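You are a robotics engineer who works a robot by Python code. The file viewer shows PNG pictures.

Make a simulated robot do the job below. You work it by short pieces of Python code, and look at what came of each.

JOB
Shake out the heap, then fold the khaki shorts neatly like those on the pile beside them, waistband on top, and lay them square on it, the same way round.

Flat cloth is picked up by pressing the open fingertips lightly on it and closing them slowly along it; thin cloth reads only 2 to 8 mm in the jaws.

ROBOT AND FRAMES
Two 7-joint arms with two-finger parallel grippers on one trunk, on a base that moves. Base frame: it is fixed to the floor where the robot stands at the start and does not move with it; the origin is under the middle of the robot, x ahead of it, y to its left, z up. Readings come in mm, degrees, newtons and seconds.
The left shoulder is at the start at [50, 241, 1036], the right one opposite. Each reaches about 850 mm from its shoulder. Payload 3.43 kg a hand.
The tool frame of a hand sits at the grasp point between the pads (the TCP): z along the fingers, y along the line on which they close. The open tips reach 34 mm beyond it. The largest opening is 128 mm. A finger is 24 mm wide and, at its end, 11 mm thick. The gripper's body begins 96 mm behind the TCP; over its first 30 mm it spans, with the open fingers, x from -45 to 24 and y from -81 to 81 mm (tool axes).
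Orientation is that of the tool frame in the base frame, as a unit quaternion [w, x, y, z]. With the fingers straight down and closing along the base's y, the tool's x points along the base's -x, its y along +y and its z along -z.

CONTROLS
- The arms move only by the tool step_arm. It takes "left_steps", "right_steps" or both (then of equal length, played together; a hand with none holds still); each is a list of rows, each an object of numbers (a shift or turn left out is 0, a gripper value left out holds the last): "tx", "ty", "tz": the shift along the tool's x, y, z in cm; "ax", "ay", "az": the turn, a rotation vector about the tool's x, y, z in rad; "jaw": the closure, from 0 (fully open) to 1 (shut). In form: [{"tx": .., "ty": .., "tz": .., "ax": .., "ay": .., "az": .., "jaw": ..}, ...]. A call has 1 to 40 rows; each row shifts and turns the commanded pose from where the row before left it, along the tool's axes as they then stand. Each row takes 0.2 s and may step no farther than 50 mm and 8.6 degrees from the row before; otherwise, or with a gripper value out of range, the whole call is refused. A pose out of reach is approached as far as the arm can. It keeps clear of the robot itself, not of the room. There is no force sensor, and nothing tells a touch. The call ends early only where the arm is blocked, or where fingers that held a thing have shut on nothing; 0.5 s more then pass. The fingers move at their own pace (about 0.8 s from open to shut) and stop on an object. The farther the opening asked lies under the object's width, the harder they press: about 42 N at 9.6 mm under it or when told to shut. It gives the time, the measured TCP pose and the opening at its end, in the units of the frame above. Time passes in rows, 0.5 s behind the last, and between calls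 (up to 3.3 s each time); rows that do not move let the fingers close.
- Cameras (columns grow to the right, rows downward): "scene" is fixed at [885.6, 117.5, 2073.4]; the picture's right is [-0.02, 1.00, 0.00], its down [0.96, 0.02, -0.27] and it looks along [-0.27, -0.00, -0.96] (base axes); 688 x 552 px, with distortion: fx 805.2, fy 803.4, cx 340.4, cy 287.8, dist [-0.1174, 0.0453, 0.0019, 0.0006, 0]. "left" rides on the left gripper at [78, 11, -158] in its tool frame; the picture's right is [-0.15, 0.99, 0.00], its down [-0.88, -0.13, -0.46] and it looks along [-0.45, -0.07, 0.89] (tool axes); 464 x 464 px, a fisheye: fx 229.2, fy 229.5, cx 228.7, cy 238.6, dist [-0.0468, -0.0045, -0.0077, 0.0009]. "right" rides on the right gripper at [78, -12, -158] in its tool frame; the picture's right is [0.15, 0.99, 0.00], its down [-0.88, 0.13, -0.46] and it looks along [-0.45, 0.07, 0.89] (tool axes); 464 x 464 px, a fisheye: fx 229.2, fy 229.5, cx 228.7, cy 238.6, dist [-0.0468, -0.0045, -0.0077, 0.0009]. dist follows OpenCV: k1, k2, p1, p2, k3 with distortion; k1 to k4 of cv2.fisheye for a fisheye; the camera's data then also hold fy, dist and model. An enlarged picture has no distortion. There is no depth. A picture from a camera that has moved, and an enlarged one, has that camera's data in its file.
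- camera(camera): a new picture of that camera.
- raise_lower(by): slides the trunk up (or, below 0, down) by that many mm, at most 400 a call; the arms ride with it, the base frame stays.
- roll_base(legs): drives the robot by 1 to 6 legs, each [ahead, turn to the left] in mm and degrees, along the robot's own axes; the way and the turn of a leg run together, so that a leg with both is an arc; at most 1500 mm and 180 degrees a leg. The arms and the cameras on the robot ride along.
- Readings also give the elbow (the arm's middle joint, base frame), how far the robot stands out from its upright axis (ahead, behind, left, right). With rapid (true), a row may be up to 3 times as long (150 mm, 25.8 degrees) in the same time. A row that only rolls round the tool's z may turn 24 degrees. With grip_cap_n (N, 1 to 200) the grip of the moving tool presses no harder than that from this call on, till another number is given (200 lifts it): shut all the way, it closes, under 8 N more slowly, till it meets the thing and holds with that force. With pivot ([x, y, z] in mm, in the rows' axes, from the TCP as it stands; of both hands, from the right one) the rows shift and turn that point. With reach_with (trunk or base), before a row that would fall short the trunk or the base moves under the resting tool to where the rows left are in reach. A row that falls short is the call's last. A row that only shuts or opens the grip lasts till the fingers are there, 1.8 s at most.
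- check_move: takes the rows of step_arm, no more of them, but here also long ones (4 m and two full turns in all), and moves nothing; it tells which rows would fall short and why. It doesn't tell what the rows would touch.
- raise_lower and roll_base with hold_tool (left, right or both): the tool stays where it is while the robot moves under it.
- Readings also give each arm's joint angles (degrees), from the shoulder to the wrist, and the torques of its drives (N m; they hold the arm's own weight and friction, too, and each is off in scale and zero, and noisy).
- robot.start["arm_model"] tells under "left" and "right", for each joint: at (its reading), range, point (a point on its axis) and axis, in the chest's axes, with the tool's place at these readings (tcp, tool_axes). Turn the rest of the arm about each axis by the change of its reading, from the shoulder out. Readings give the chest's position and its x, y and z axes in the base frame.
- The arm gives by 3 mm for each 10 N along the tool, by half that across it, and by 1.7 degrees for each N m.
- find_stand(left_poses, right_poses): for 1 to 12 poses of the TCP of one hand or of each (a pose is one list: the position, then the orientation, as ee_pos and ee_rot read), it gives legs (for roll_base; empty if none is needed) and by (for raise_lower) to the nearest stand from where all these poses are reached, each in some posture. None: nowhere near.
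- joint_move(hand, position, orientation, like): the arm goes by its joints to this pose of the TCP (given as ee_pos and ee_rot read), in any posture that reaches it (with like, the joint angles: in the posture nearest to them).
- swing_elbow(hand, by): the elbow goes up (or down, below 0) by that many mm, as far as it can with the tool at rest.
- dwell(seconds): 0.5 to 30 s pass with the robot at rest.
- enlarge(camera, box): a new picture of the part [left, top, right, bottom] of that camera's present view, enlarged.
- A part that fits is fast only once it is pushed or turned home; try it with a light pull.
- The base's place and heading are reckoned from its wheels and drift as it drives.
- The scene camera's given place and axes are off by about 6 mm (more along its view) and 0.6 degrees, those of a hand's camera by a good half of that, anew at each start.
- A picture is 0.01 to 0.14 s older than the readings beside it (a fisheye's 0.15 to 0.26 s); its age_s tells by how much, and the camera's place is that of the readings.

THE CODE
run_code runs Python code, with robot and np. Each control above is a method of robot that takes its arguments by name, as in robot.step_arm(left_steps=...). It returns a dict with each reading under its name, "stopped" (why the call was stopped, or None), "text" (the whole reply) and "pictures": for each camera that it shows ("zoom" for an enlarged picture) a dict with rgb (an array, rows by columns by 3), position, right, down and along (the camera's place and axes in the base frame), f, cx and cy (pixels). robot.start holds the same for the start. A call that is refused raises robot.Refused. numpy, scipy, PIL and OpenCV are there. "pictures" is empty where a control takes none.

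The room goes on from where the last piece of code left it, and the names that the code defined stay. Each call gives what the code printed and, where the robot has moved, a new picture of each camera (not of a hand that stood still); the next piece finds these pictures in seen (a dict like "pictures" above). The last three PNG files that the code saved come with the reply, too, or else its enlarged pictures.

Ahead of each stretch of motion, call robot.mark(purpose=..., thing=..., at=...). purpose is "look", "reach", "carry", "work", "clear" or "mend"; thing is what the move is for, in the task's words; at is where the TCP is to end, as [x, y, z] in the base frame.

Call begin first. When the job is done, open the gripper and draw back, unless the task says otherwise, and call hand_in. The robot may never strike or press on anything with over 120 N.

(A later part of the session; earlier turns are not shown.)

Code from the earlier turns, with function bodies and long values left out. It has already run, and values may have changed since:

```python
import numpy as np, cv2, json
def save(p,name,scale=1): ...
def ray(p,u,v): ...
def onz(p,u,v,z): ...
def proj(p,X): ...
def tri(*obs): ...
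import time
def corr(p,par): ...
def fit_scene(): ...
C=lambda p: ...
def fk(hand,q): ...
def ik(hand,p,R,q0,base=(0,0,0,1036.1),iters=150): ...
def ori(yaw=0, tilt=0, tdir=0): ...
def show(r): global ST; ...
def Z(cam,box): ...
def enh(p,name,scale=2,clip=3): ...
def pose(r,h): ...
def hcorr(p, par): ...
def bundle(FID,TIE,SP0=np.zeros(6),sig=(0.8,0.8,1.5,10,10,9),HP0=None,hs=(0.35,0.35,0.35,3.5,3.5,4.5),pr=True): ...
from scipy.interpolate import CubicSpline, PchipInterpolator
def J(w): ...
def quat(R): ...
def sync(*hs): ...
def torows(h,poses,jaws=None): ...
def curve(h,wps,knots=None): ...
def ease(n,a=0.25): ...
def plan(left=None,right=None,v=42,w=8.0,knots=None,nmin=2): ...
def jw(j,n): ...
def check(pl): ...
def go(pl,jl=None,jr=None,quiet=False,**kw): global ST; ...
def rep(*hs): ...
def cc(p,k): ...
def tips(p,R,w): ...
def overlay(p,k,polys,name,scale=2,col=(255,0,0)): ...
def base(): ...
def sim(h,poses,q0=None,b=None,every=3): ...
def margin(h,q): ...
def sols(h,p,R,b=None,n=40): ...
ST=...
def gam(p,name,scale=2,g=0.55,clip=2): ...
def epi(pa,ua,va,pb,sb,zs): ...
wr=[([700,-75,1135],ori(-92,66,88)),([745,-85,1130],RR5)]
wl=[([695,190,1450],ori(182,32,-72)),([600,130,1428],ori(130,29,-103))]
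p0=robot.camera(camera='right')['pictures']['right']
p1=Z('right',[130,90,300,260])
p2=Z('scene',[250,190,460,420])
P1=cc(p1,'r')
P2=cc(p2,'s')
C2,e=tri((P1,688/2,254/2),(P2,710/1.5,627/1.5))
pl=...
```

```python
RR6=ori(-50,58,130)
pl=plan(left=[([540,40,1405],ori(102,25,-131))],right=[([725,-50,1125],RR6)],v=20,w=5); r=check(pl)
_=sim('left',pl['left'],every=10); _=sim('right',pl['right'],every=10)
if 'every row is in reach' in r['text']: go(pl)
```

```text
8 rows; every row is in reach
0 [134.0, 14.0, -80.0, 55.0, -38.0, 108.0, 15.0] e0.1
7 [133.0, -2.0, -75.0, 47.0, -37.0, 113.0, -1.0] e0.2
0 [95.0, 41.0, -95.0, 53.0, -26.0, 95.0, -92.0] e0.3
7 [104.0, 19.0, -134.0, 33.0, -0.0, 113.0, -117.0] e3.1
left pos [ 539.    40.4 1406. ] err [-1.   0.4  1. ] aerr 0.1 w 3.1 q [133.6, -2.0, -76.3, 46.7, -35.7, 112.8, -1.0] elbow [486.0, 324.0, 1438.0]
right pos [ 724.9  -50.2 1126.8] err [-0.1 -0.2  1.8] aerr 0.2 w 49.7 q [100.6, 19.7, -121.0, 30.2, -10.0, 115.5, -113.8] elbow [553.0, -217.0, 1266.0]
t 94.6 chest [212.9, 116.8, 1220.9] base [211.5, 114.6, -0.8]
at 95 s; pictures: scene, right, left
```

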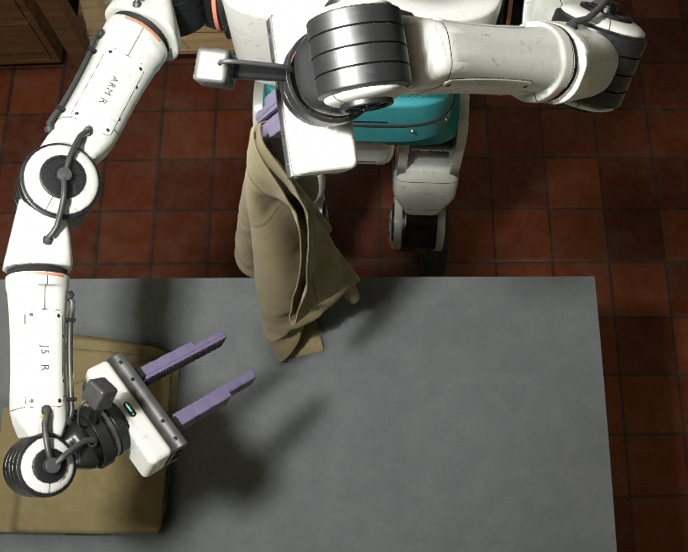

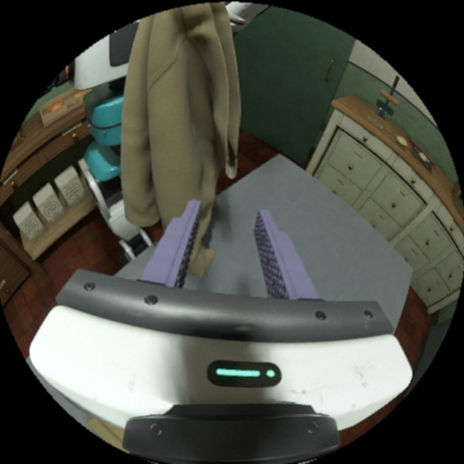

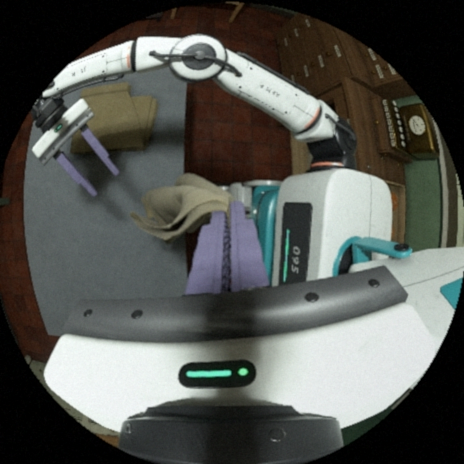

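```python
q0_=robot.camera(camera='right')['pictures']['right']; q1_=Z('right',[140,80,320,260]); q2_=Z('scene',[200,170,400,390])
gam(q0_,'q0.png',2,0.7); gam(q1_,'q1.png',2,0.7); gam(q2_,'q2.png',1.5,0.8)
```

```text
at 96 s; pictures: q0.png, q1.png, q2.png
```

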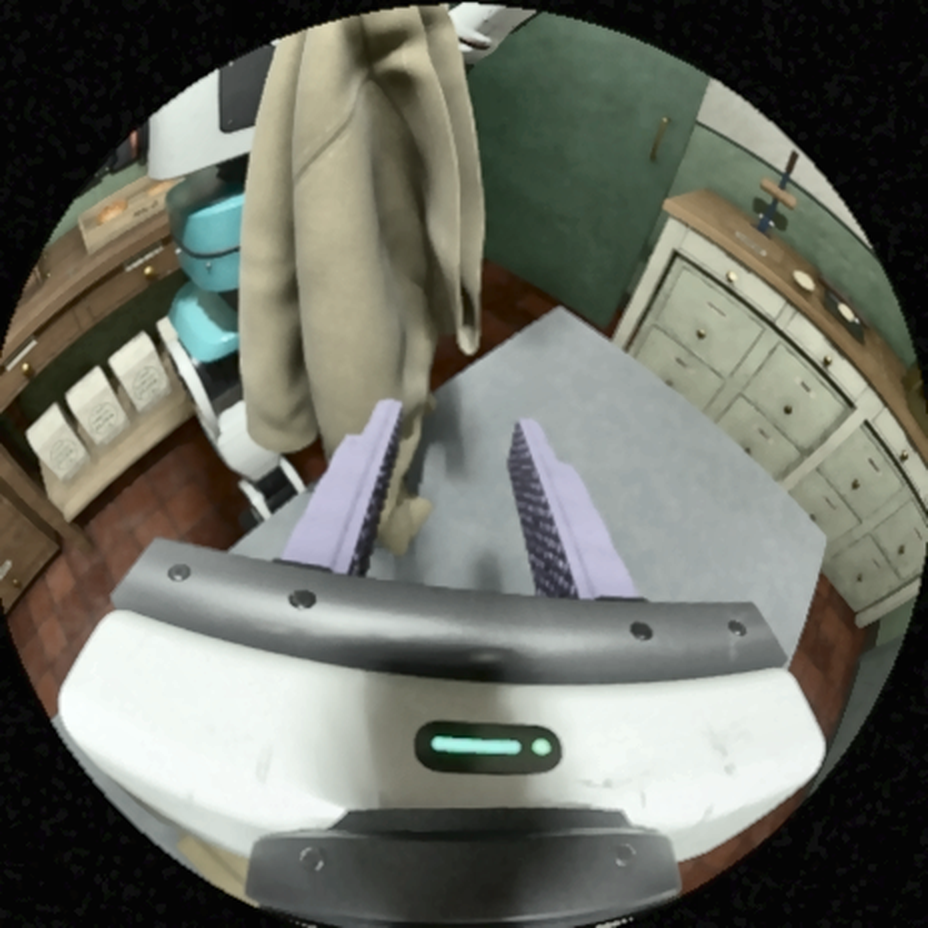

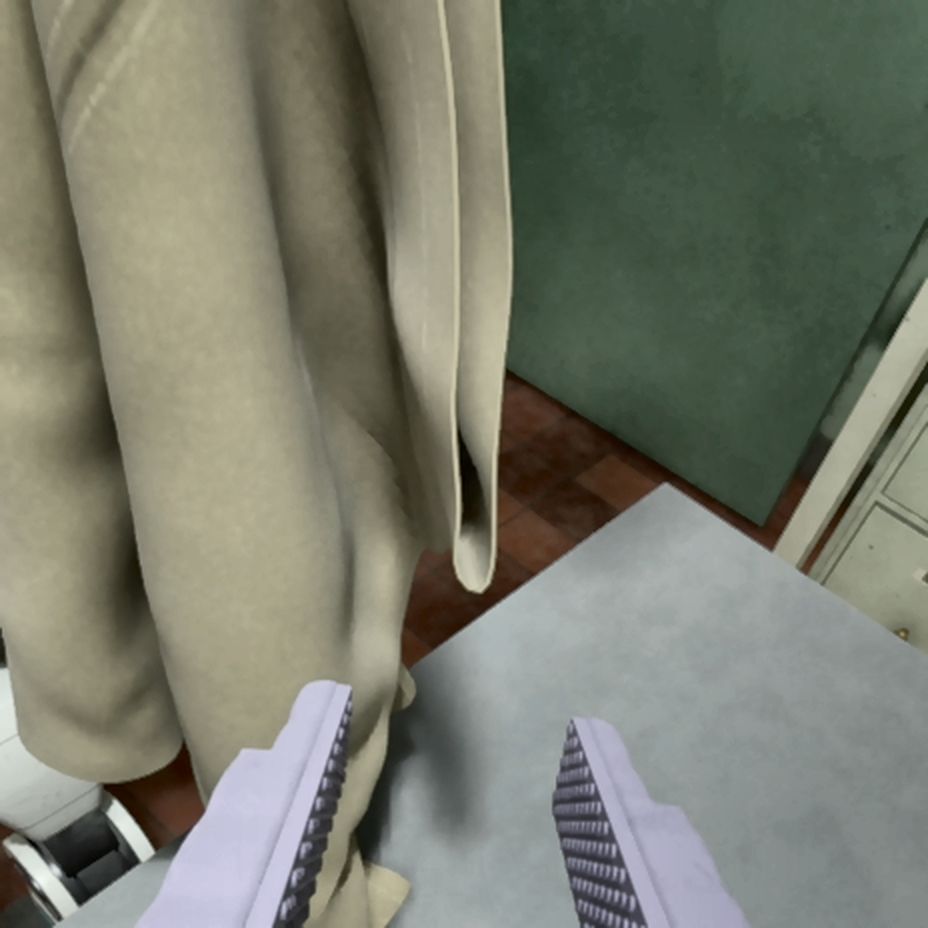

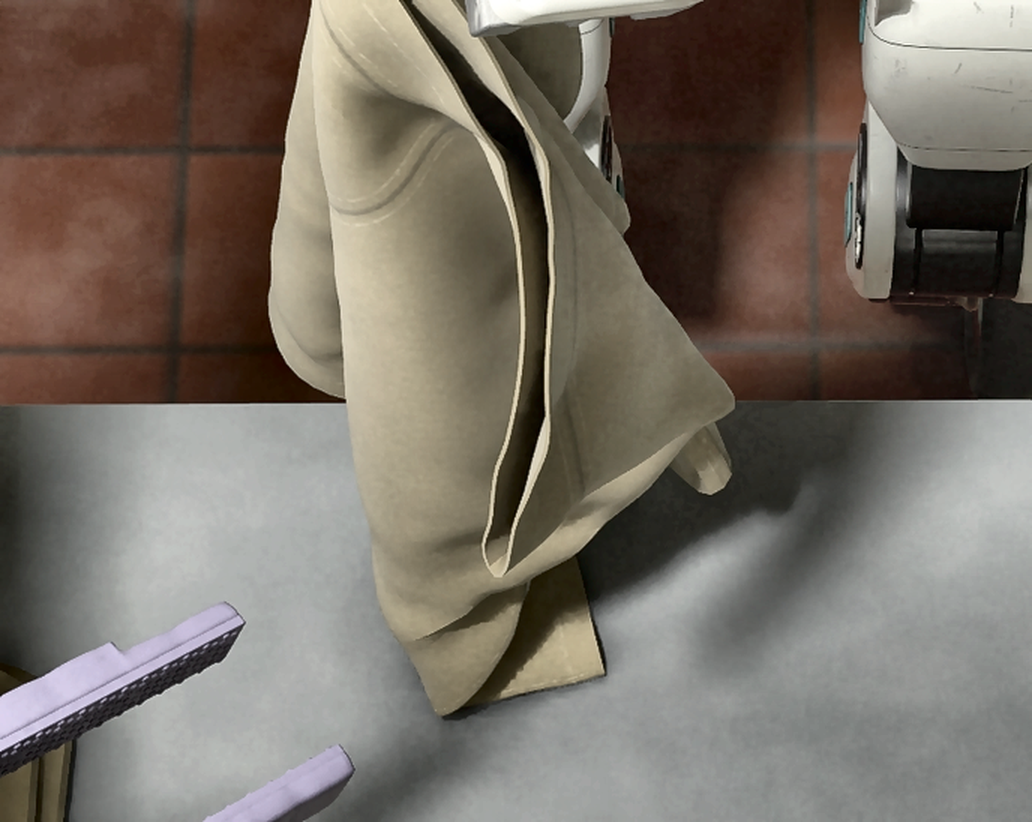

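```python
Q1=cc(q1_,'r');Q2=cc(q2_,'s')
C2,e=tri((Q1,477/2,592/2),(Q2,500/1.5,576/1.5)); print('C2',C2,e)
epi(Q2,530/1.5,420/1.5,Q1,2,(1120,1140,1160,1180))
epi(Q2,583/1.5,495/1.5,Q1,2,(1030,1050,1070))
print('hip',tri((Q1,420/2,550/2),(Q2,733/1.5,405/1.5)))
```

```text
C2 [ 655.5   39.6 1077.7] [0.1, 0.1]
   [ 612.1   50.8 1120. ] [419. 384.]
   [ 617.9   52.1 1140. ] [444. 324.]
   [ 623.7   53.5 1160. ] [473. 255.]
   [ 629.5   54.8 1180. ] [508. 172.]
   [ 613.7   64.9 1030. ] [426. 592.]
   [ 619.    65.8 1050. ] [443. 559.]
   [ 624.3   66.8 1070. ] [463. 522.]
hip (array([564.1, 118.1, 985.1]), [1.4, 1.4])
at 96 s; pictures: none, as the robot has not moved
```

```python
RR7=ori(-41,60,139); tg=np.array([648,44,1095.])
pl=plan(right=[(tg-55*RR7[:,2],ori(-44,59,136)),(tg,RR7)],v=25); r=check(pl); _=sim('right',pl['right'],every=2)
if 'every row is in reach' in r['text']:
    n=len(pl['right']); pl['right']+=[pl['right'][-1]]*4
    go(pl,jr=[J(50)]*n+[J(30),J(12),1,1])
    s1=Z('right',[150,110,310,270]); gam(s1,'s1.png',2,0.7)
```

```text
7 rows; every row is in reach
0 [103.0, 19.0, -128.0, 34.0, -4.0, 113.0, -115.0] e0.7
2 [106.0, 19.0, -128.0, 45.0, -4.0, 107.0, -114.0] e0.0
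4 [107.0, 20.0, -127.0, 55.0, -4.0, 101.0, -114.0] e0.0
6 [107.0, 20.0, -127.0, 62.0, -4.0, 96.0, -115.0] e0.2
right pos [ 647.8   44.1 1096.3] err [-0.2  0.1  1.3] aerr 0.3 w 3.8 q [103.9, 22.7, -119.6, 62.2, -10.0, 96.3, -110.8] elbow [545.0, -232.0, 1282.0]
t 105.9 chest [212.9, 116.8, 1220.9] base [211.5, 114.6, -0.8]
at 106 s; pictures: scene, right, s1.png
```

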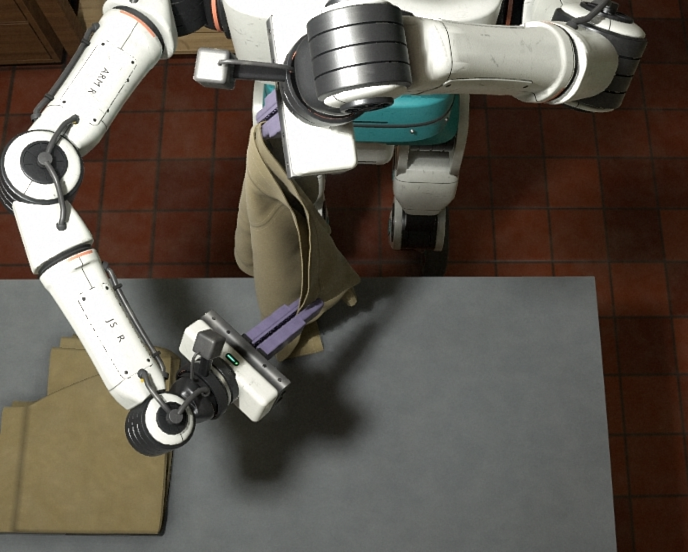

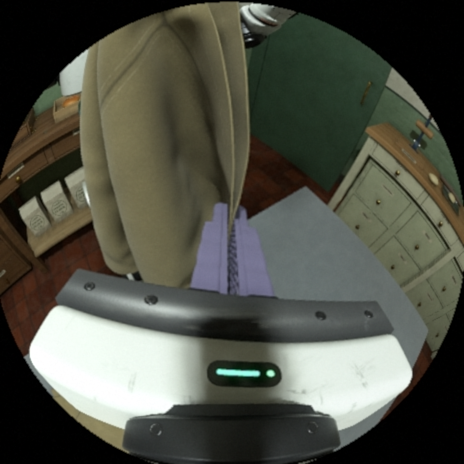

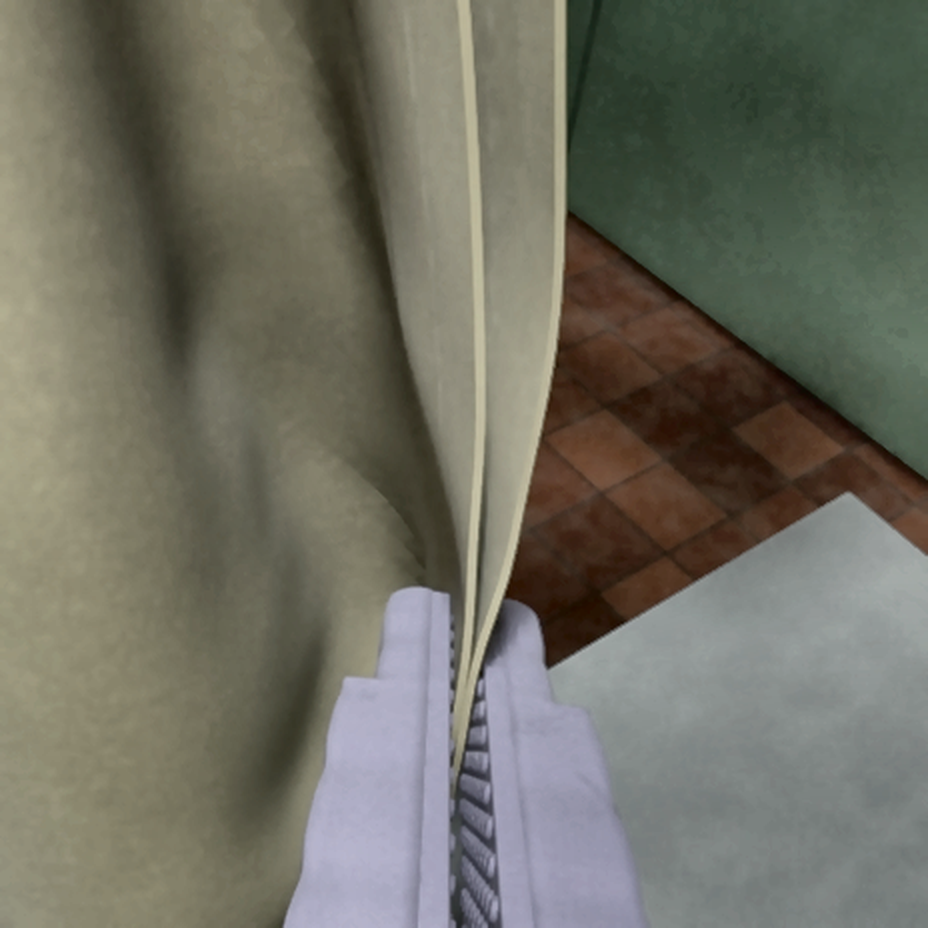

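```python
robot.mark(purpose='work',thing='shake out the shorts by both waist corners',at=[740,330,1380])
wl=[([630,190,1420],ori(95,25,-60)),([740,330,1380],ori(90,35,0))]
wr=[([690,5,1245],ori(-70,35,100)),([740,12,1380],ori(-90,35,0))]
pl=plan(left=wl,right=wr,v=30,w=7,knots=[0,.5,1]); r=check(pl)
def gd(pl): return [int(np.linalg.norm(a+17*Ra[:,2]-b_-17*Rb_[:,2])) for (a,Ra),(b_,Rb_) in zip(pl['left'],pl['right'])]
print(gd(pl)); _=sim('left',pl['left'],every=5); _=sim('right',pl['right'],every=5)
if 'every row is in reach' in r['text'] and max(gd(pl))<325: go(pl)
```

```text
19 rows; every row is in reach
[315, 307, 298, 286, 274, 264, 257, 251, 249, 248, 250, 255, 263, 272, 284, 295, 305, 313, 318]
0 [134.0, -1.0, -76.0, 47.0, -36.0, 113.0, -2.0] e0.1
5 [136.0, 12.0, -77.0, 59.0, -46.0, 110.0, -12.0] e0.0
10 [136.0, 26.0, -79.0, 69.0, -61.0, 107.0, -28.0] e0.0
15 [135.0, 34.0, -85.0, 78.0, -78.0, 103.0, -42.0] e0.0
18 [134.0, 37.0, -87.0, 81.0, -84.0, 100.0, -45.0] e0.1
0 [105.0, 23.0, -120.0, 63.0, -10.0, 96.0, -110.0] e0.1
5 [122.0, 32.0, -123.0, 74.0, -14.0, 85.0, -94.0] e0.0
10 [144.0, 29.0, -128.0, 78.0, -23.0, 76.0, -74.0] e0.0
15 [160.0, 14.0, -135.0, 76.0, -36.0, 71.0, -56.0] e0.0
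18 [163.0, 9.0, -137.0, 74.0, -40.0, 70.0, -51.0] e0.2
left pos [ 739.6  329.9 1379.7] err [-0.4 -0.1 -0.3] aerr 0.3 w 3.1 q [134.7, 37.3, -87.7, 81.6, -84.0, 99.3, -44.3] elbow [452.0, 527.0, 1403.0]
right pos [ 739.3   12.5 1382. ] err [-0.7  0.5  2. ] aerr 0.4 w 3.8 q [151.8, 16.6, -116.3, 73.7, -59.8, 81.0, -41.5] elbow [409.0, -198.0, 1483.0]
t 110.2 chest [212.9, 116.9, 1220.9] base [211.5, 114.6, -0.8]
at 110 s; pictures: scene, right, left
```

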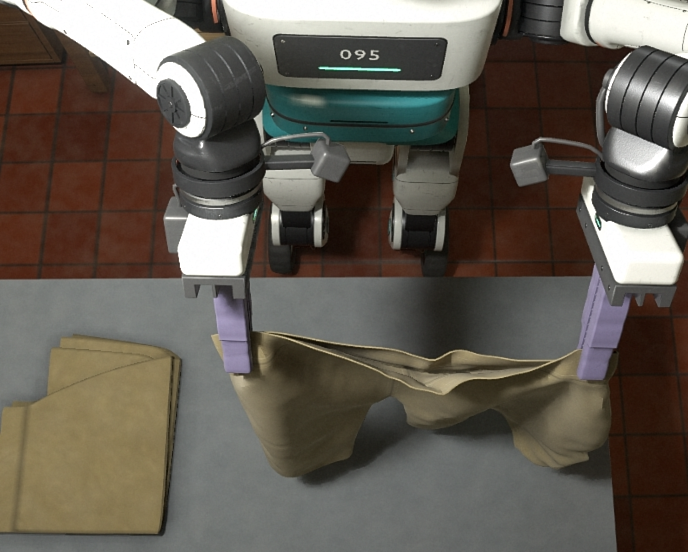

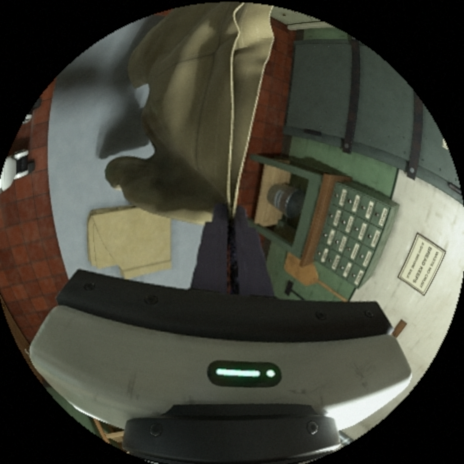

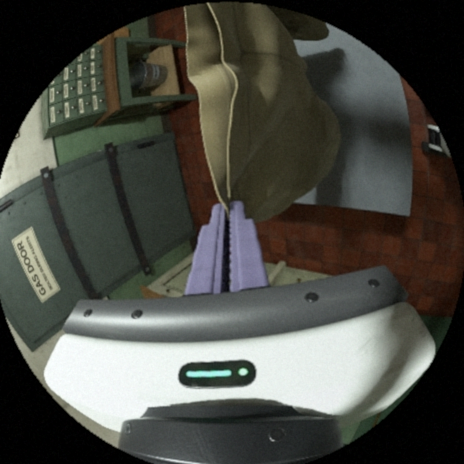

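```python
t1=Z('scene',[190,290,640,500]); t2=robot.camera(camera='left')['pictures']['left']; t3=robot.camera(camera='right')['pictures']['right']
gam(t1,'t1.png',1.8,0.8); gam(t2,'t2.png',2,0.7); gam(t3,'t3.png',2,0.7)
```

```text
at 114 s; pictures: t1.png, t2.png, t3.png
```

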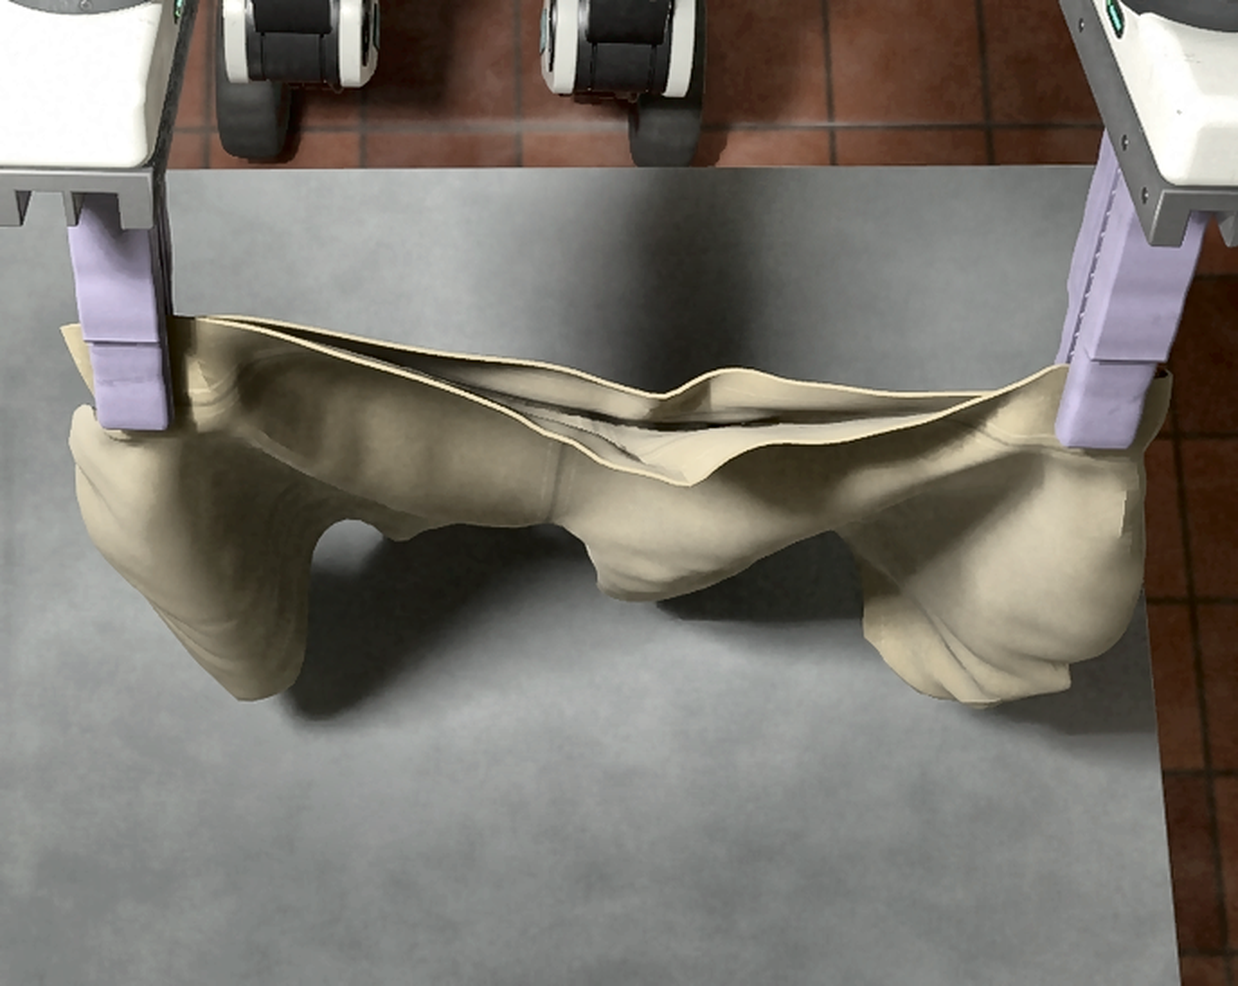

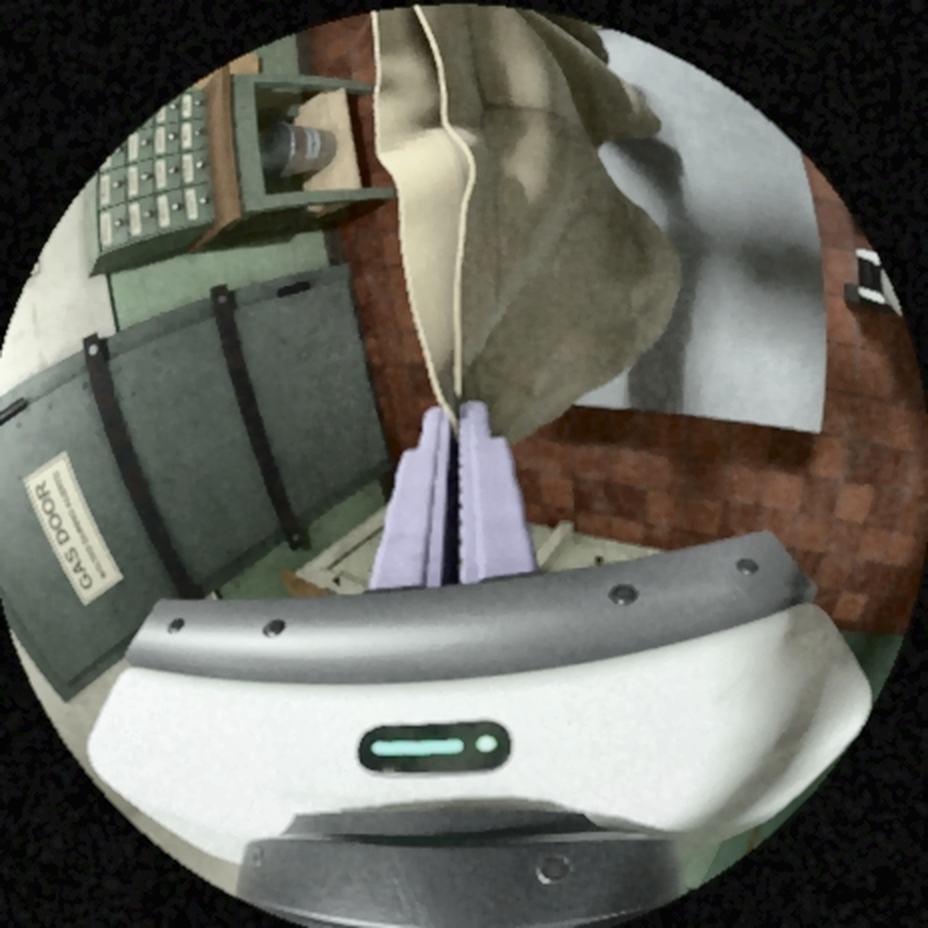

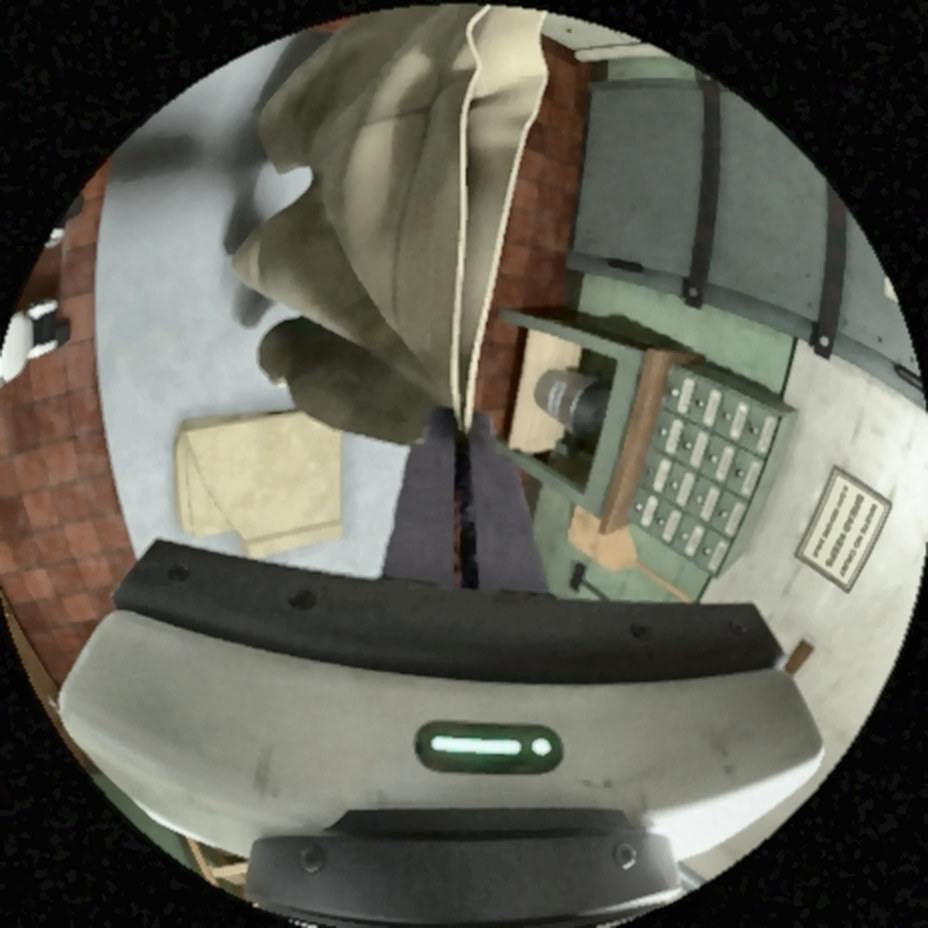

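```python
T1=cc(t1,'s');T2=cc(t2,'l');T3=cc(t3,'r')
def curve3(pa,A,sa,pb,B,sb,zs=np.arange(1250,1420,1.)):
    from scipy.spatial import cKDTree
    B=np.array(B,float)/sb; Bd=np.vstack([np.linspace(B[i],B[i+1],40) for i in range(len(B)-1)]); tr=cKDTree(Bd); out=[]
    for u,v in A:
        X=np.array([onz(pa,u/sa,v/sa,z) for z in zs]); d,_=tr.query(proj(pb,X)); out.append(X[d.argmin()])
    return np.array(out)
kf=tri((T1,690/1.8,483/1.8),(T2,380/2,158/2),(T3,547/2,72/2)); kb=tri((T1,665/1.8,398/1.8),(T2,445/2,122/2),(T3,478/2,72/2)); print(kf,kb)
pL_,RL_=pose(ST,'left');pR_,RR_=pose(ST,'right')
a=onz(T1,172/1.8,317/1.8,1382); b_=onz(T1,1062/1.8,367/1.8,1365); print(a,b_)
for k in (kf[0],kb[0]): print(np.linalg.norm(k-a)+np.linalg.norm(k-b_), np.linalg.norm(a-b_))
print('corners',onz(T1,62/1.8,327/1.8,1378),onz(T1,1170/1.8,375/1.8,1362))
print('hem low',tri((T1,260/1.8,698/1.8),(T3,262/2,355/2)))
```

```text
(array([ 780.8,  197.3, 1350. ]), [1.4, 1.2, 1.2]) (array([ 750.9,  187.5, 1338.6]), [1.6, 1.4, 1.8])
[ 735.    24.7 1382. ] [ 742.2  317.  1365. ]
308.0324022420173 292.8476909860336
301.6231331724014 292.8476909860336
corners [ 738.2  -11.6 1378. ] [ 743.6  353.2 1362. ]
hem low (array([803.7, -27.6, 835.5]), [47.8, 47.8])
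at 114 s; pictures: none, as the robot has not moved
```

```python
robot.mark(purpose='work',thing='shake out the shorts',at=[720,337,1370])
YL,YR=337.,4.
def two(x,z,t): return (np.array([x,YL,z]),ori(90,t,0)),(np.array([x,YR,z]),ori(-90,t,0))
seq=[(737,1384,33),(730,1392,29),(724,1402,26),(720,1415,25),(720,1420,25),
     (720,1300,25),(720,1300,25),(720,1420,25),(720,1300,25),(720,1300,25),(720,1400,25),(720,1370,25)]
pl={'left':[two(*s)[0] for s in seq],'right':[two(*s)[1] for s in seq]}
for i,f in enumerate((0.3,0.6,0.85)):
    pl['left'][i][0][1]=330+7*f; pl['right'][i][0][1]=12-8*f
r=check(pl)
if 'every row is in reach' in r['text']: r=go(pl,rapid=True)
```

```text
12 rows; every row is in reach
left pos [ 718.4  336.6 1371.1] err [-1.6 -0.4  1.1] aerr 0.3 w 3.1 q [139.6, 35.2, -96.3, 75.6, -72.7, 102.7, -47.8] elbow [441.0, 517.0, 1422.0]
right pos [ 719.1    3.9 1371.3] err [-0.9 -0.1  1.3] aerr 0.3 w 3.8 q [149.1, 15.8, -114.5, 68.2, -54.8, 90.4, -45.4] elbow [421.0, -194.0, 1477.0]
t 117.4 chest [212.3, 116.6, 1221.5] base [211.5, 114.6, -0.8]
at 117 s; pictures: scene, right, left
```

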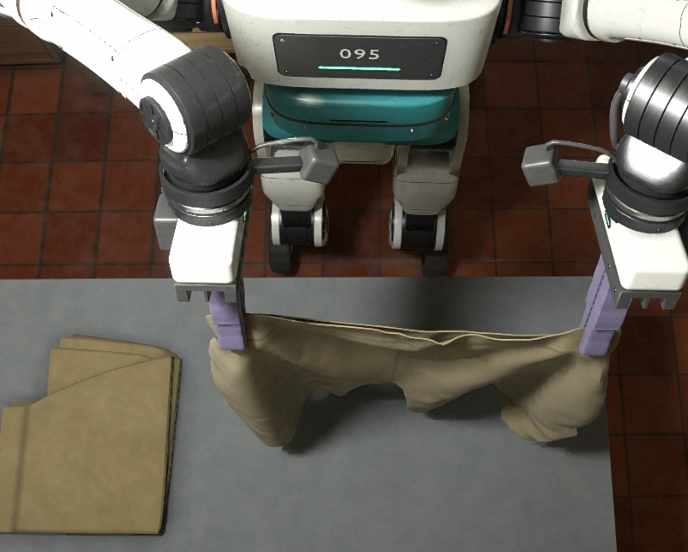

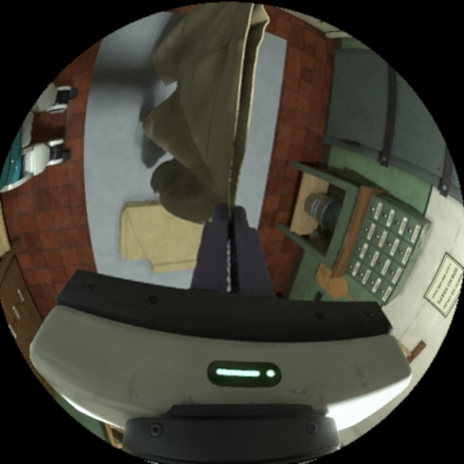

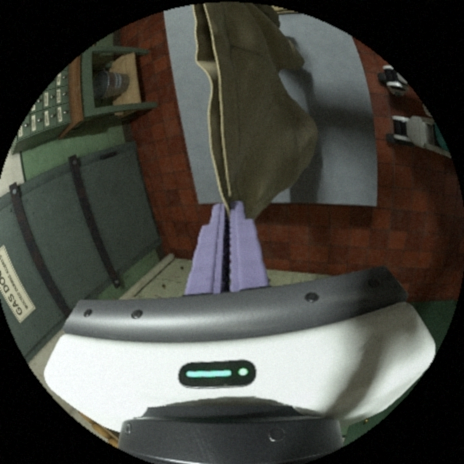

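```python
u1=Z('scene',[170,270,650,500]); u2=robot.camera(camera='left')['pictures']['left']; u3=robot.camera(camera='right')['pictures']['right']
gam(u1,'u1.png',1.8,0.8); gam(u2,'u2.png',2,0.7); gam(u3,'u3.png',2,0.7)
```

```text
at 119 s; pictures: u1.png, u2.png, u3.png
```

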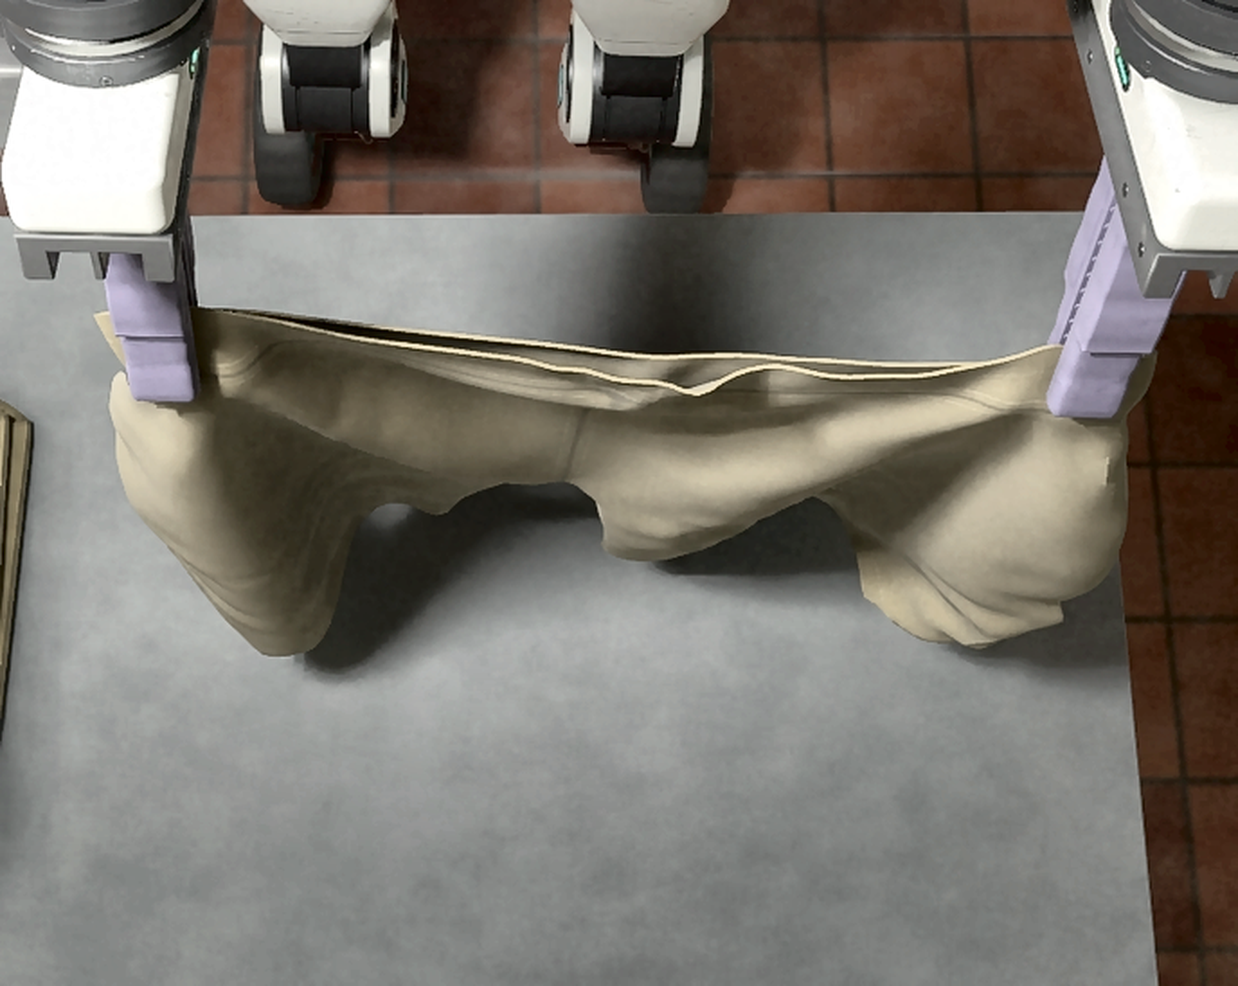

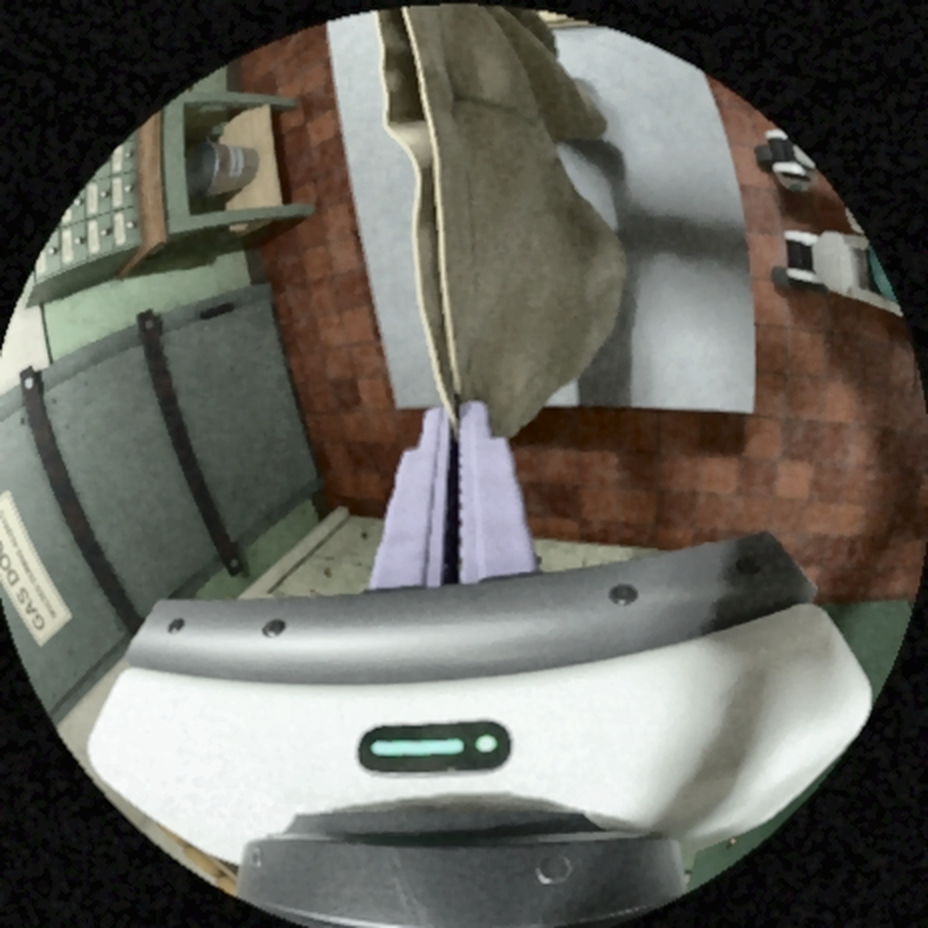

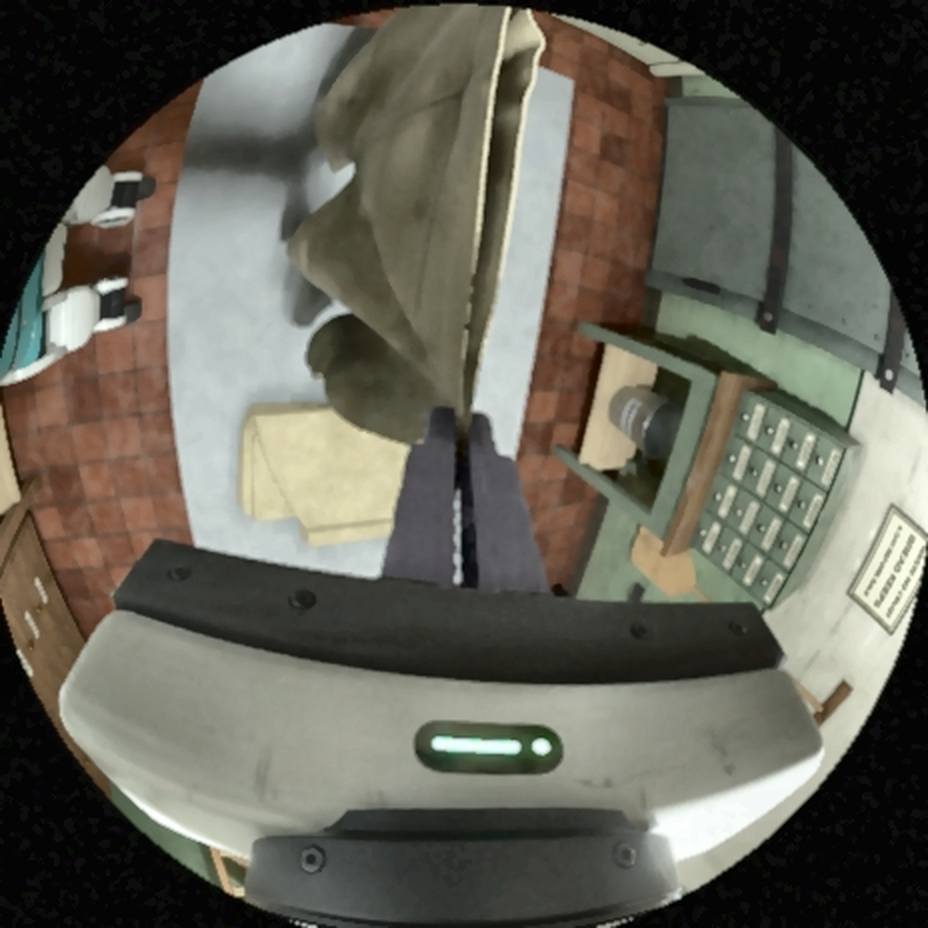

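```python
import shutil,importlib.util,os
print([ (x,shutil.which(x)) for x in ('gcc','g++','cc','clang')], [ (m,bool(importlib.util.find_spec(m))) for m in ('numba','matplotlib','jax','torch')], os.cpu_count())
U1=cc(u1,'s');U2=cc(u2,'l');U3=cc(u3,'r')
print('R ridge hem',tri((U1,280/1.8,655/1.8),(U3,308/2,350/2)))
print('inner hem R',tri((U1,437/1.8,513/1.8),(U3,290/2,247/2)))
print('inner hem L',tri((U1,605/1.8,552/1.8),(U3,335/2,168/2),(U2,604/2,137/2)))
```

```text
[('gcc', None), ('g++', None), ('cc', None), ('clang', None)] [('numba', False), ('matplotlib', False), ('jax', False), ('torch', False)] 2
R ridge hem (array([766.5, -41. , 798.6]), [48.5, 48.5])
inner hem R (array([700.2,  88. , 771.9]), [6.1, 6.1])
inner hem L (array([ 717.9,  163.3, 1045.5]), [44.2, 7.3, 41.7])
at 119 s; pictures: none, as the robot has not moved
```

```python
import scipy.sparse as sp
def mesh(nr=24,nc=13):
    S=np.linspace(0,475,nr+1); hw=PchipInterpolator([0,45,150,265,475],[190,195,240,275,295])(S)
    inn=np.where(S>280,(S-280)/195*30,0); idx={}; V=[]
    for i,s in enumerate(S):
        for sg in(-1,1):
            for j in range(nc+1):
                key=(i,0,0) if (j==0 and inn[i]==0) else (i,sg,j)
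                if key not in idx: idx[key]=len(V); V.append((s,sg*(inn[i]+(hw[i]-inn[i])*j/nc)))
                idx[(i,sg,j)]=idx[key]
    T=[]
    for i in range(nr):
        for sg in(-1,1):
            for j in range(nc):
                a,b,c,d=idx[(i,sg,j)],idx[(i,sg,j+1)],idx[(i+1,sg,j+1)],idx[(i+1,sg,j)]
                T+=[(a,b,c),(a,c,d)] if (i+j)%2 else [(a,b,d),(b,c,d)]
    return np.array(V)/1000,np.array(T)
class Cloth:
    def __init__(s,ell=0.04,cw=22.,drag=0.,mu=0.5):
        s.U,s.T=mesh(); U,T=s.U,s.T; n=len(U); s.drag=drag; s.mu=mu
        cr=lambda a,b:a[...,0]*b[...,1]-a[...,1]*b[...,0]
        A=np.abs(cr(U[T[:,1]]-U[T[:,0]],U[T[:,2]]-U[T[:,0]]))/2; s.A=A
        s.m=np.bincount(T.ravel(),np.repeat(A/3,3),n); s.m=np.maximum(s.m,0.5*np.median(s.m)); E={}
        for t,(a,b,c) in enumerate(T):
            for p,q,r in((a,b,c),(b,c,a),(c,a,b)): E.setdefault((min(p,q),max(p,q)),[]).append((r,t))
        s.E=np.array(list(E)); s.L=np.linalg.norm(U[s.E[:,0]]-U[s.E[:,1]],axis=1); s.k=cw**2*np.where(np.abs(U[s.E[:,0],0]-U[s.E[:,1],0])*np.abs(U[s.E[:,0],1]-U[s.E[:,1],1])>1.8e-4,0.15,1.)
        s.D=sp.csr_matrix((np.r_[np.ones(len(E)),-np.ones(len(E))],(np.r_[np.arange(len(E)),np.arange(len(E))],np.r_[s.E[:,0],s.E[:,1]])),(len(E),n)); s.DT=s.D.T.tocsr()
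        cot=lambda a,b:a@b/abs(cr(a,b)); I=[];Jx=[];W=[]
        for (p,q),o in E.items():
            if len(o)<2: continue
            r,t=o[0]; w,t2=o[1]; e0=U[q]-U[p]
            c1,c2,c3,c4=cot(e0,U[r]-U[p]),cot(e0,U[w]-U[p]),cot(-e0,U[r]-U[q]),cot(-e0,U[w]-U[q])
            K=np.array([c3+c4,c1+c2,-c1-c3,-c2-c4]); Q=np.outer(K,K)/(A[t]+A[t2]); ids=[p,q,r,w]
            for a in range(4):
                for b in range(4): I.append(ids[a]);Jx.append(ids[b]);W.append(Q[a,b])
        s.Q=sp.csr_matrix((W,(I,Jx)),(n,n))*9.81*ell**3
        s.N=sp.csr_matrix((np.ones(T.size),(T.ravel(),np.repeat(np.arange(len(T)),3))),(n,len(T)))
        s.g=np.where((U[:,0]<0.03)&(np.abs(np.abs(U[:,1])-0.167)<0.013))[0]
    def grip(s,x,z,t):
        d=np.array([np.sin(np.radians(t)),0,-np.cos(np.radians(t))]); U=s.U[s.g]
        return np.array([x/1000,0,z/1000])+np.outer(U[:,0],d)+np.outer(U[:,1],[0,1,0])
    def run(s,f,Tt,damp=0.3,dt=3e-4,rec=None):
        X,V=s.X,s.V; n=int(Tt/dt); out=[]; fa=0
        for i in range(n):
            d=s.D@X; l=np.sqrt((d*d).sum(1)); u=d/l[:,None]; dv=((s.D@V)*u).sum(1)
            F=-(s.DT@(u*(s.k*((l-s.L)+1e-4*dv))[:,None]))-s.Q@(X+0.006*V)
            if s.drag and i%10==0:
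                nn=np.cross(X[s.T[:,1]]-X[s.T[:,0]],X[s.T[:,2]]-X[s.T[:,0]]); nn/=np.linalg.norm(nn,axis=1)[:,None]
                vn=(V[s.T].mean(1)*nn).sum(1); fa=-s.drag*(s.N@(nn*(vn*np.abs(vn)*s.A/3)[:,None]))
            V+=dt*((F+fa)/s.m[:,None]-damp*V); V[:,2]-=9.81*dt
            c=(X[:,2]+dt*V[:,2]<0.8)&(X[:,0]>0.505)&(X[:,0]<1.16)&(X[:,2]>0.79)
            if c.any():
                dn=(0.8-X[c,2])/dt-V[c,2]; vt=np.linalg.norm(V[c,:2],axis=1)+1e-9
                V[c,:2]*=np.maximum(0,1-s.mu*dn/vt)[:,None]; V[c,2]+=dn
            if i%10==0: G0=s.grip(*f(i*dt)); G1=s.grip(*f((i+10)*dt)); VG=(G1-G0)/(10*dt)
            V[s.g]=VG; X+=dt*V
            if rec and i%int(rec/dt)==0: out.append(X.copy())
        return out
    def hang(s,x,z,t):
        U=s.U; s.X=np.c_[x/1000+U[:,0]*np.sin(np.radians(t)),U[:,1],z/1000-U[:,0]*np.cos(np.radians(t))]; s.V=0*s.X
        s.run(lambda tt:(x,z,t),2.5,damp=4); s.X0=s.X.copy()
def draw(c,Xs,name,side=True):
    tiles=[]
    for X in Xs:
        im=np.full((200+(170 if side else 0),200,3),120,np.uint8); T=c.T
        nn=np.cross(X[T[:,1]]-X[T[:,0]],X[T[:,2]]-X[T[:,0]]); nn/=np.linalg.norm(nn,axis=1)[:,None]
        sg=np.sign(np.cross(np.c_[c.U[T[:,1]]-c.U[T[:,0]],0*c.A],np.c_[c.U[T[:,2]]-c.U[T[:,0]],0*c.A])[:,2]); nz=nn[:,2]*sg
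        P=np.c_[100+X[:,1]*250,(X[:,0]-0.45)*250]
        for t in np.argsort(X[T,2].mean(1)):
            k=0.35+0.65*abs(nz[t]); col=(230*k,200*k,120*k) if nz[t]>0 else (230*k,90*k,90*k)
            cv2.fillConvexPoly(im,np.round(P[T[t]]*16).astype(np.int32),col,cv2.LINE_8,4)
        if side:
            im[200:]=230; cv2.line(im,(14,360),(178,360),(0,0,0))
            for x,y,z in X: cv2.circle(im,(int((x-0.45)*250),int(360-(z-0.8)*250)),0,(120,80,0))
        tiles.append(im)
    rows=[np.hstack(tiles[i:i+7]+[tiles[0]*0]*(7-len(tiles[i:i+7]))) for i in range(0,len(tiles),7)]
    save(np.vstack(rows),name)
t0=time.time(); Xs=[]; CL={}
for ell in(0.025,0.035,0.045):
    c=Cloth(ell); c.hang(720,1370,25); Xs.append(c.X0); CL[ell]=c
draw(c,Xs,'sim0.png'); print(time.time()-t0)
```

```text
numpy/linalg/_linalg.py:2828: RuntimeWarning: overflow encountered in multiply
  s = (x.conj() * x).real
code68:46: RuntimeWarning: overflow encountered in multiply
  d=s.D@X; l=np.sqrt((d*d).sum(1)); u=d/l[:,None]; dv=((s.D@V)*u).sum(1)
numpy/_core/_methods.py:51: RuntimeWarning: overflow encountered in reduce
  return umr_sum(a, axis, dtype, out, keepdims, initial, where)
code68:47: RuntimeWarning: invalid value encountered in multiply
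  F=-(s.DT@(u*(s.k*((l-s.L)+1e-4*dv))[:,None]))-s.Q@(X+0.006*V)
code68:72: RuntimeWarning: invalid value encountered in cast
  cv2.fillConvexPoly(im,np.round(P[T[t]]*16).astype(np.int32),col,cv2.LINE_8,4)
Traceback (most recent call last):
  File "code68", line 82, in <module>
    draw(c,Xs,'sim0.png'); print(time.time()-t0)
    ~~~~^^^^^^^^^^^^^^^^^
  File "code68", line 75, in draw
    for x,y,z in X: cv2.circle(im,(int((x-0.45)*250),int(360-(z-0.8)*250)),0,(120,80,0))
                                   ~~~^^^^^^^^^^^^^^
ValueError: cannot convert float NaN to integer
at 119 s; pictures: none, as the robot has not moved
```

```python
import types
def run(s,f,Tt,damp=0.3,dt=2.5e-4,rec=None):
    X,V=s.X,s.V; n=int(Tt/dt); out=[]; fa=0; im=(1/s.m)[:,None]
    for i in range(n):
        d=s.D@X; l=np.sqrt(np.einsum('ij,ij->i',d,d)); u=d/l[:,None]; dv=np.einsum('ij,ij->i',s.D@V,u)
        F=-(s.DT@(u*(s.k*((l-s.L)+5e-5*dv))[:,None]))-s.Q@(X+0.0015*V)
        if s.drag and i%10==0:
            nn=np.cross(X[s.T[:,1]]-X[s.T[:,0]],X[s.T[:,2]]-X[s.T[:,0]]); nn/=np.linalg.norm(nn,axis=1)[:,None]
            vn=(V[s.T].mean(1)*nn).sum(1); fa=-s.drag*(s.N@(nn*(vn*np.abs(vn)*s.A/3)[:,None]))
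        V+=dt*((F+fa)*im-damp*V); V[:,2]-=9.81*dt
        c=(X[:,2]+dt*V[:,2]<0.8)&(X[:,0]>0.505)&(X[:,0]<1.16)&(X[:,2]>0.795)
        if c.any():
            dn=np.minimum(0,0.8-X[c,2])/dt-V[c,2]; dn=np.maximum(dn,0); vt=np.linalg.norm(V[c,:2],axis=1)+1e-9
            V[c,:2]*=np.maximum(0,1-s.mu*dn/vt)[:,None]; V[c,2]+=dn
        if i%10==0: G1=s.grip(*f((i+10)*dt)); VG=(G1-X[s.g])/(10*dt)
        V[s.g]=VG; X+=dt*V
        if rec and i%int(rec/dt)==0: out.append(X.copy())
    return out
Cloth.run=run
t0=time.time(); Xs=[]; CL={}
for ell in(0.022,0.03,0.04):
    c=Cloth(ell,cw=18); c.hang(720,1370,25); Xs.append(c.X0); CL[ell]=c; print(np.isfinite(c.X0).all(),c.X0[:,2].min(),c.X0[:,0].min(),c.X0[:,0].max(),c.X0[:,1].max())
draw(c,Xs,'sim0.png'); print(time.time()-t0)
```

```text
True 0.8794169577488824 0.695795316107411 0.7416436880368692 0.2945722372223158
True 0.8795925851270991 0.707536410680897 0.7379139503257609 0.29935558313775806
True 0.8797843350649649 0.7083604948288466 0.7335264132814739 0.30214691505590635
4.62697958946228
at 119 s; pictures: sim0.png
```

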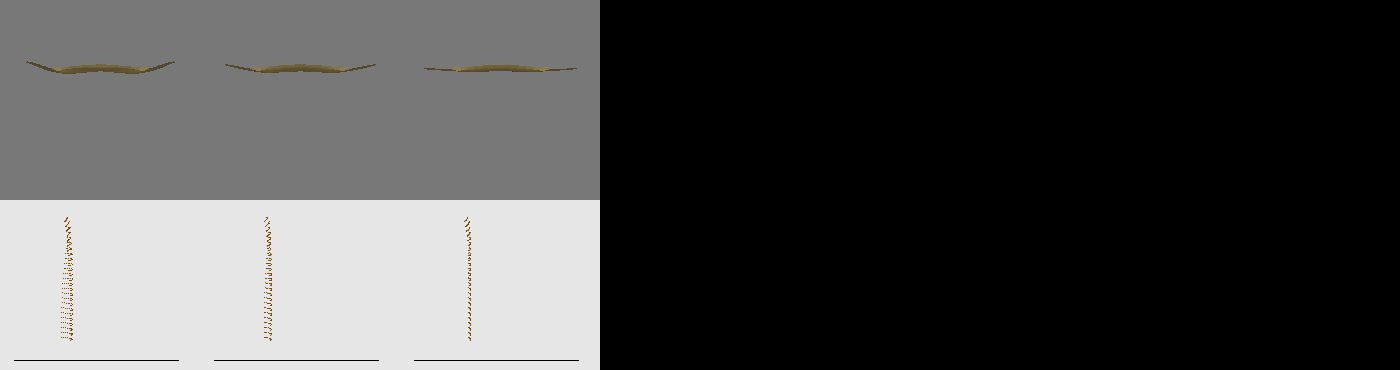

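```python
def hang(s,x,z,t):
    U=s.U; X=np.zeros((len(U),3))
    for sv in np.unique(U[:,0]):
        ii=np.where(U[:,0]==sv)[0]; ww=np.linspace(0,0.31,200)
        ang=np.radians(np.interp(ww,[0,0.06,0.1,0.14,0.19,0.23,0.27,0.31],[0,30,-30,0,100,60,-60,-80]))*min(1,max(0,sv-0.03)/0.3)
        yy=np.cumsum(np.cos(ang))*ww[1]; xx=np.cumsum(np.sin(ang))*ww[1]
        X[ii,1]=np.sign(U[ii,1])*np.interp(np.abs(U[ii,1]),ww,yy); X[ii,0]=x/1000+np.interp(np.abs(U[ii,1]),ww,xx); X[ii,2]=z/1000-sv
    s.X=X; s.V=0*X; s.run(lambda tt:(x,z,t),0.3,damp=200); s.run(lambda tt:(x,z,t),2.5,damp=5); s.X0=s.X.copy()
Cloth.hang=hang
Xs=[]; CL={}
for ell in(0.012,0.016,0.022,0.03):
    c=Cloth(ell,cw=14); c.hang(720,1370,25); Xs.append(c.X0); CL[ell]=c; print(np.isfinite(c.X0).all(),np.round(1000*np.array([c.X0[:,2].min(),c.X0[:,0].min(),c.X0[:,0].max(),c.X0[:,1].max()])))
draw(c,Xs,'sim0.png')
```

```text
True [869. 679. 759. 226.]
True [870. 695. 779. 241.]
True [870. 708. 763. 291.]
True [870. 705. 737. 302.]
at 119 s; pictures: sim0.png
```

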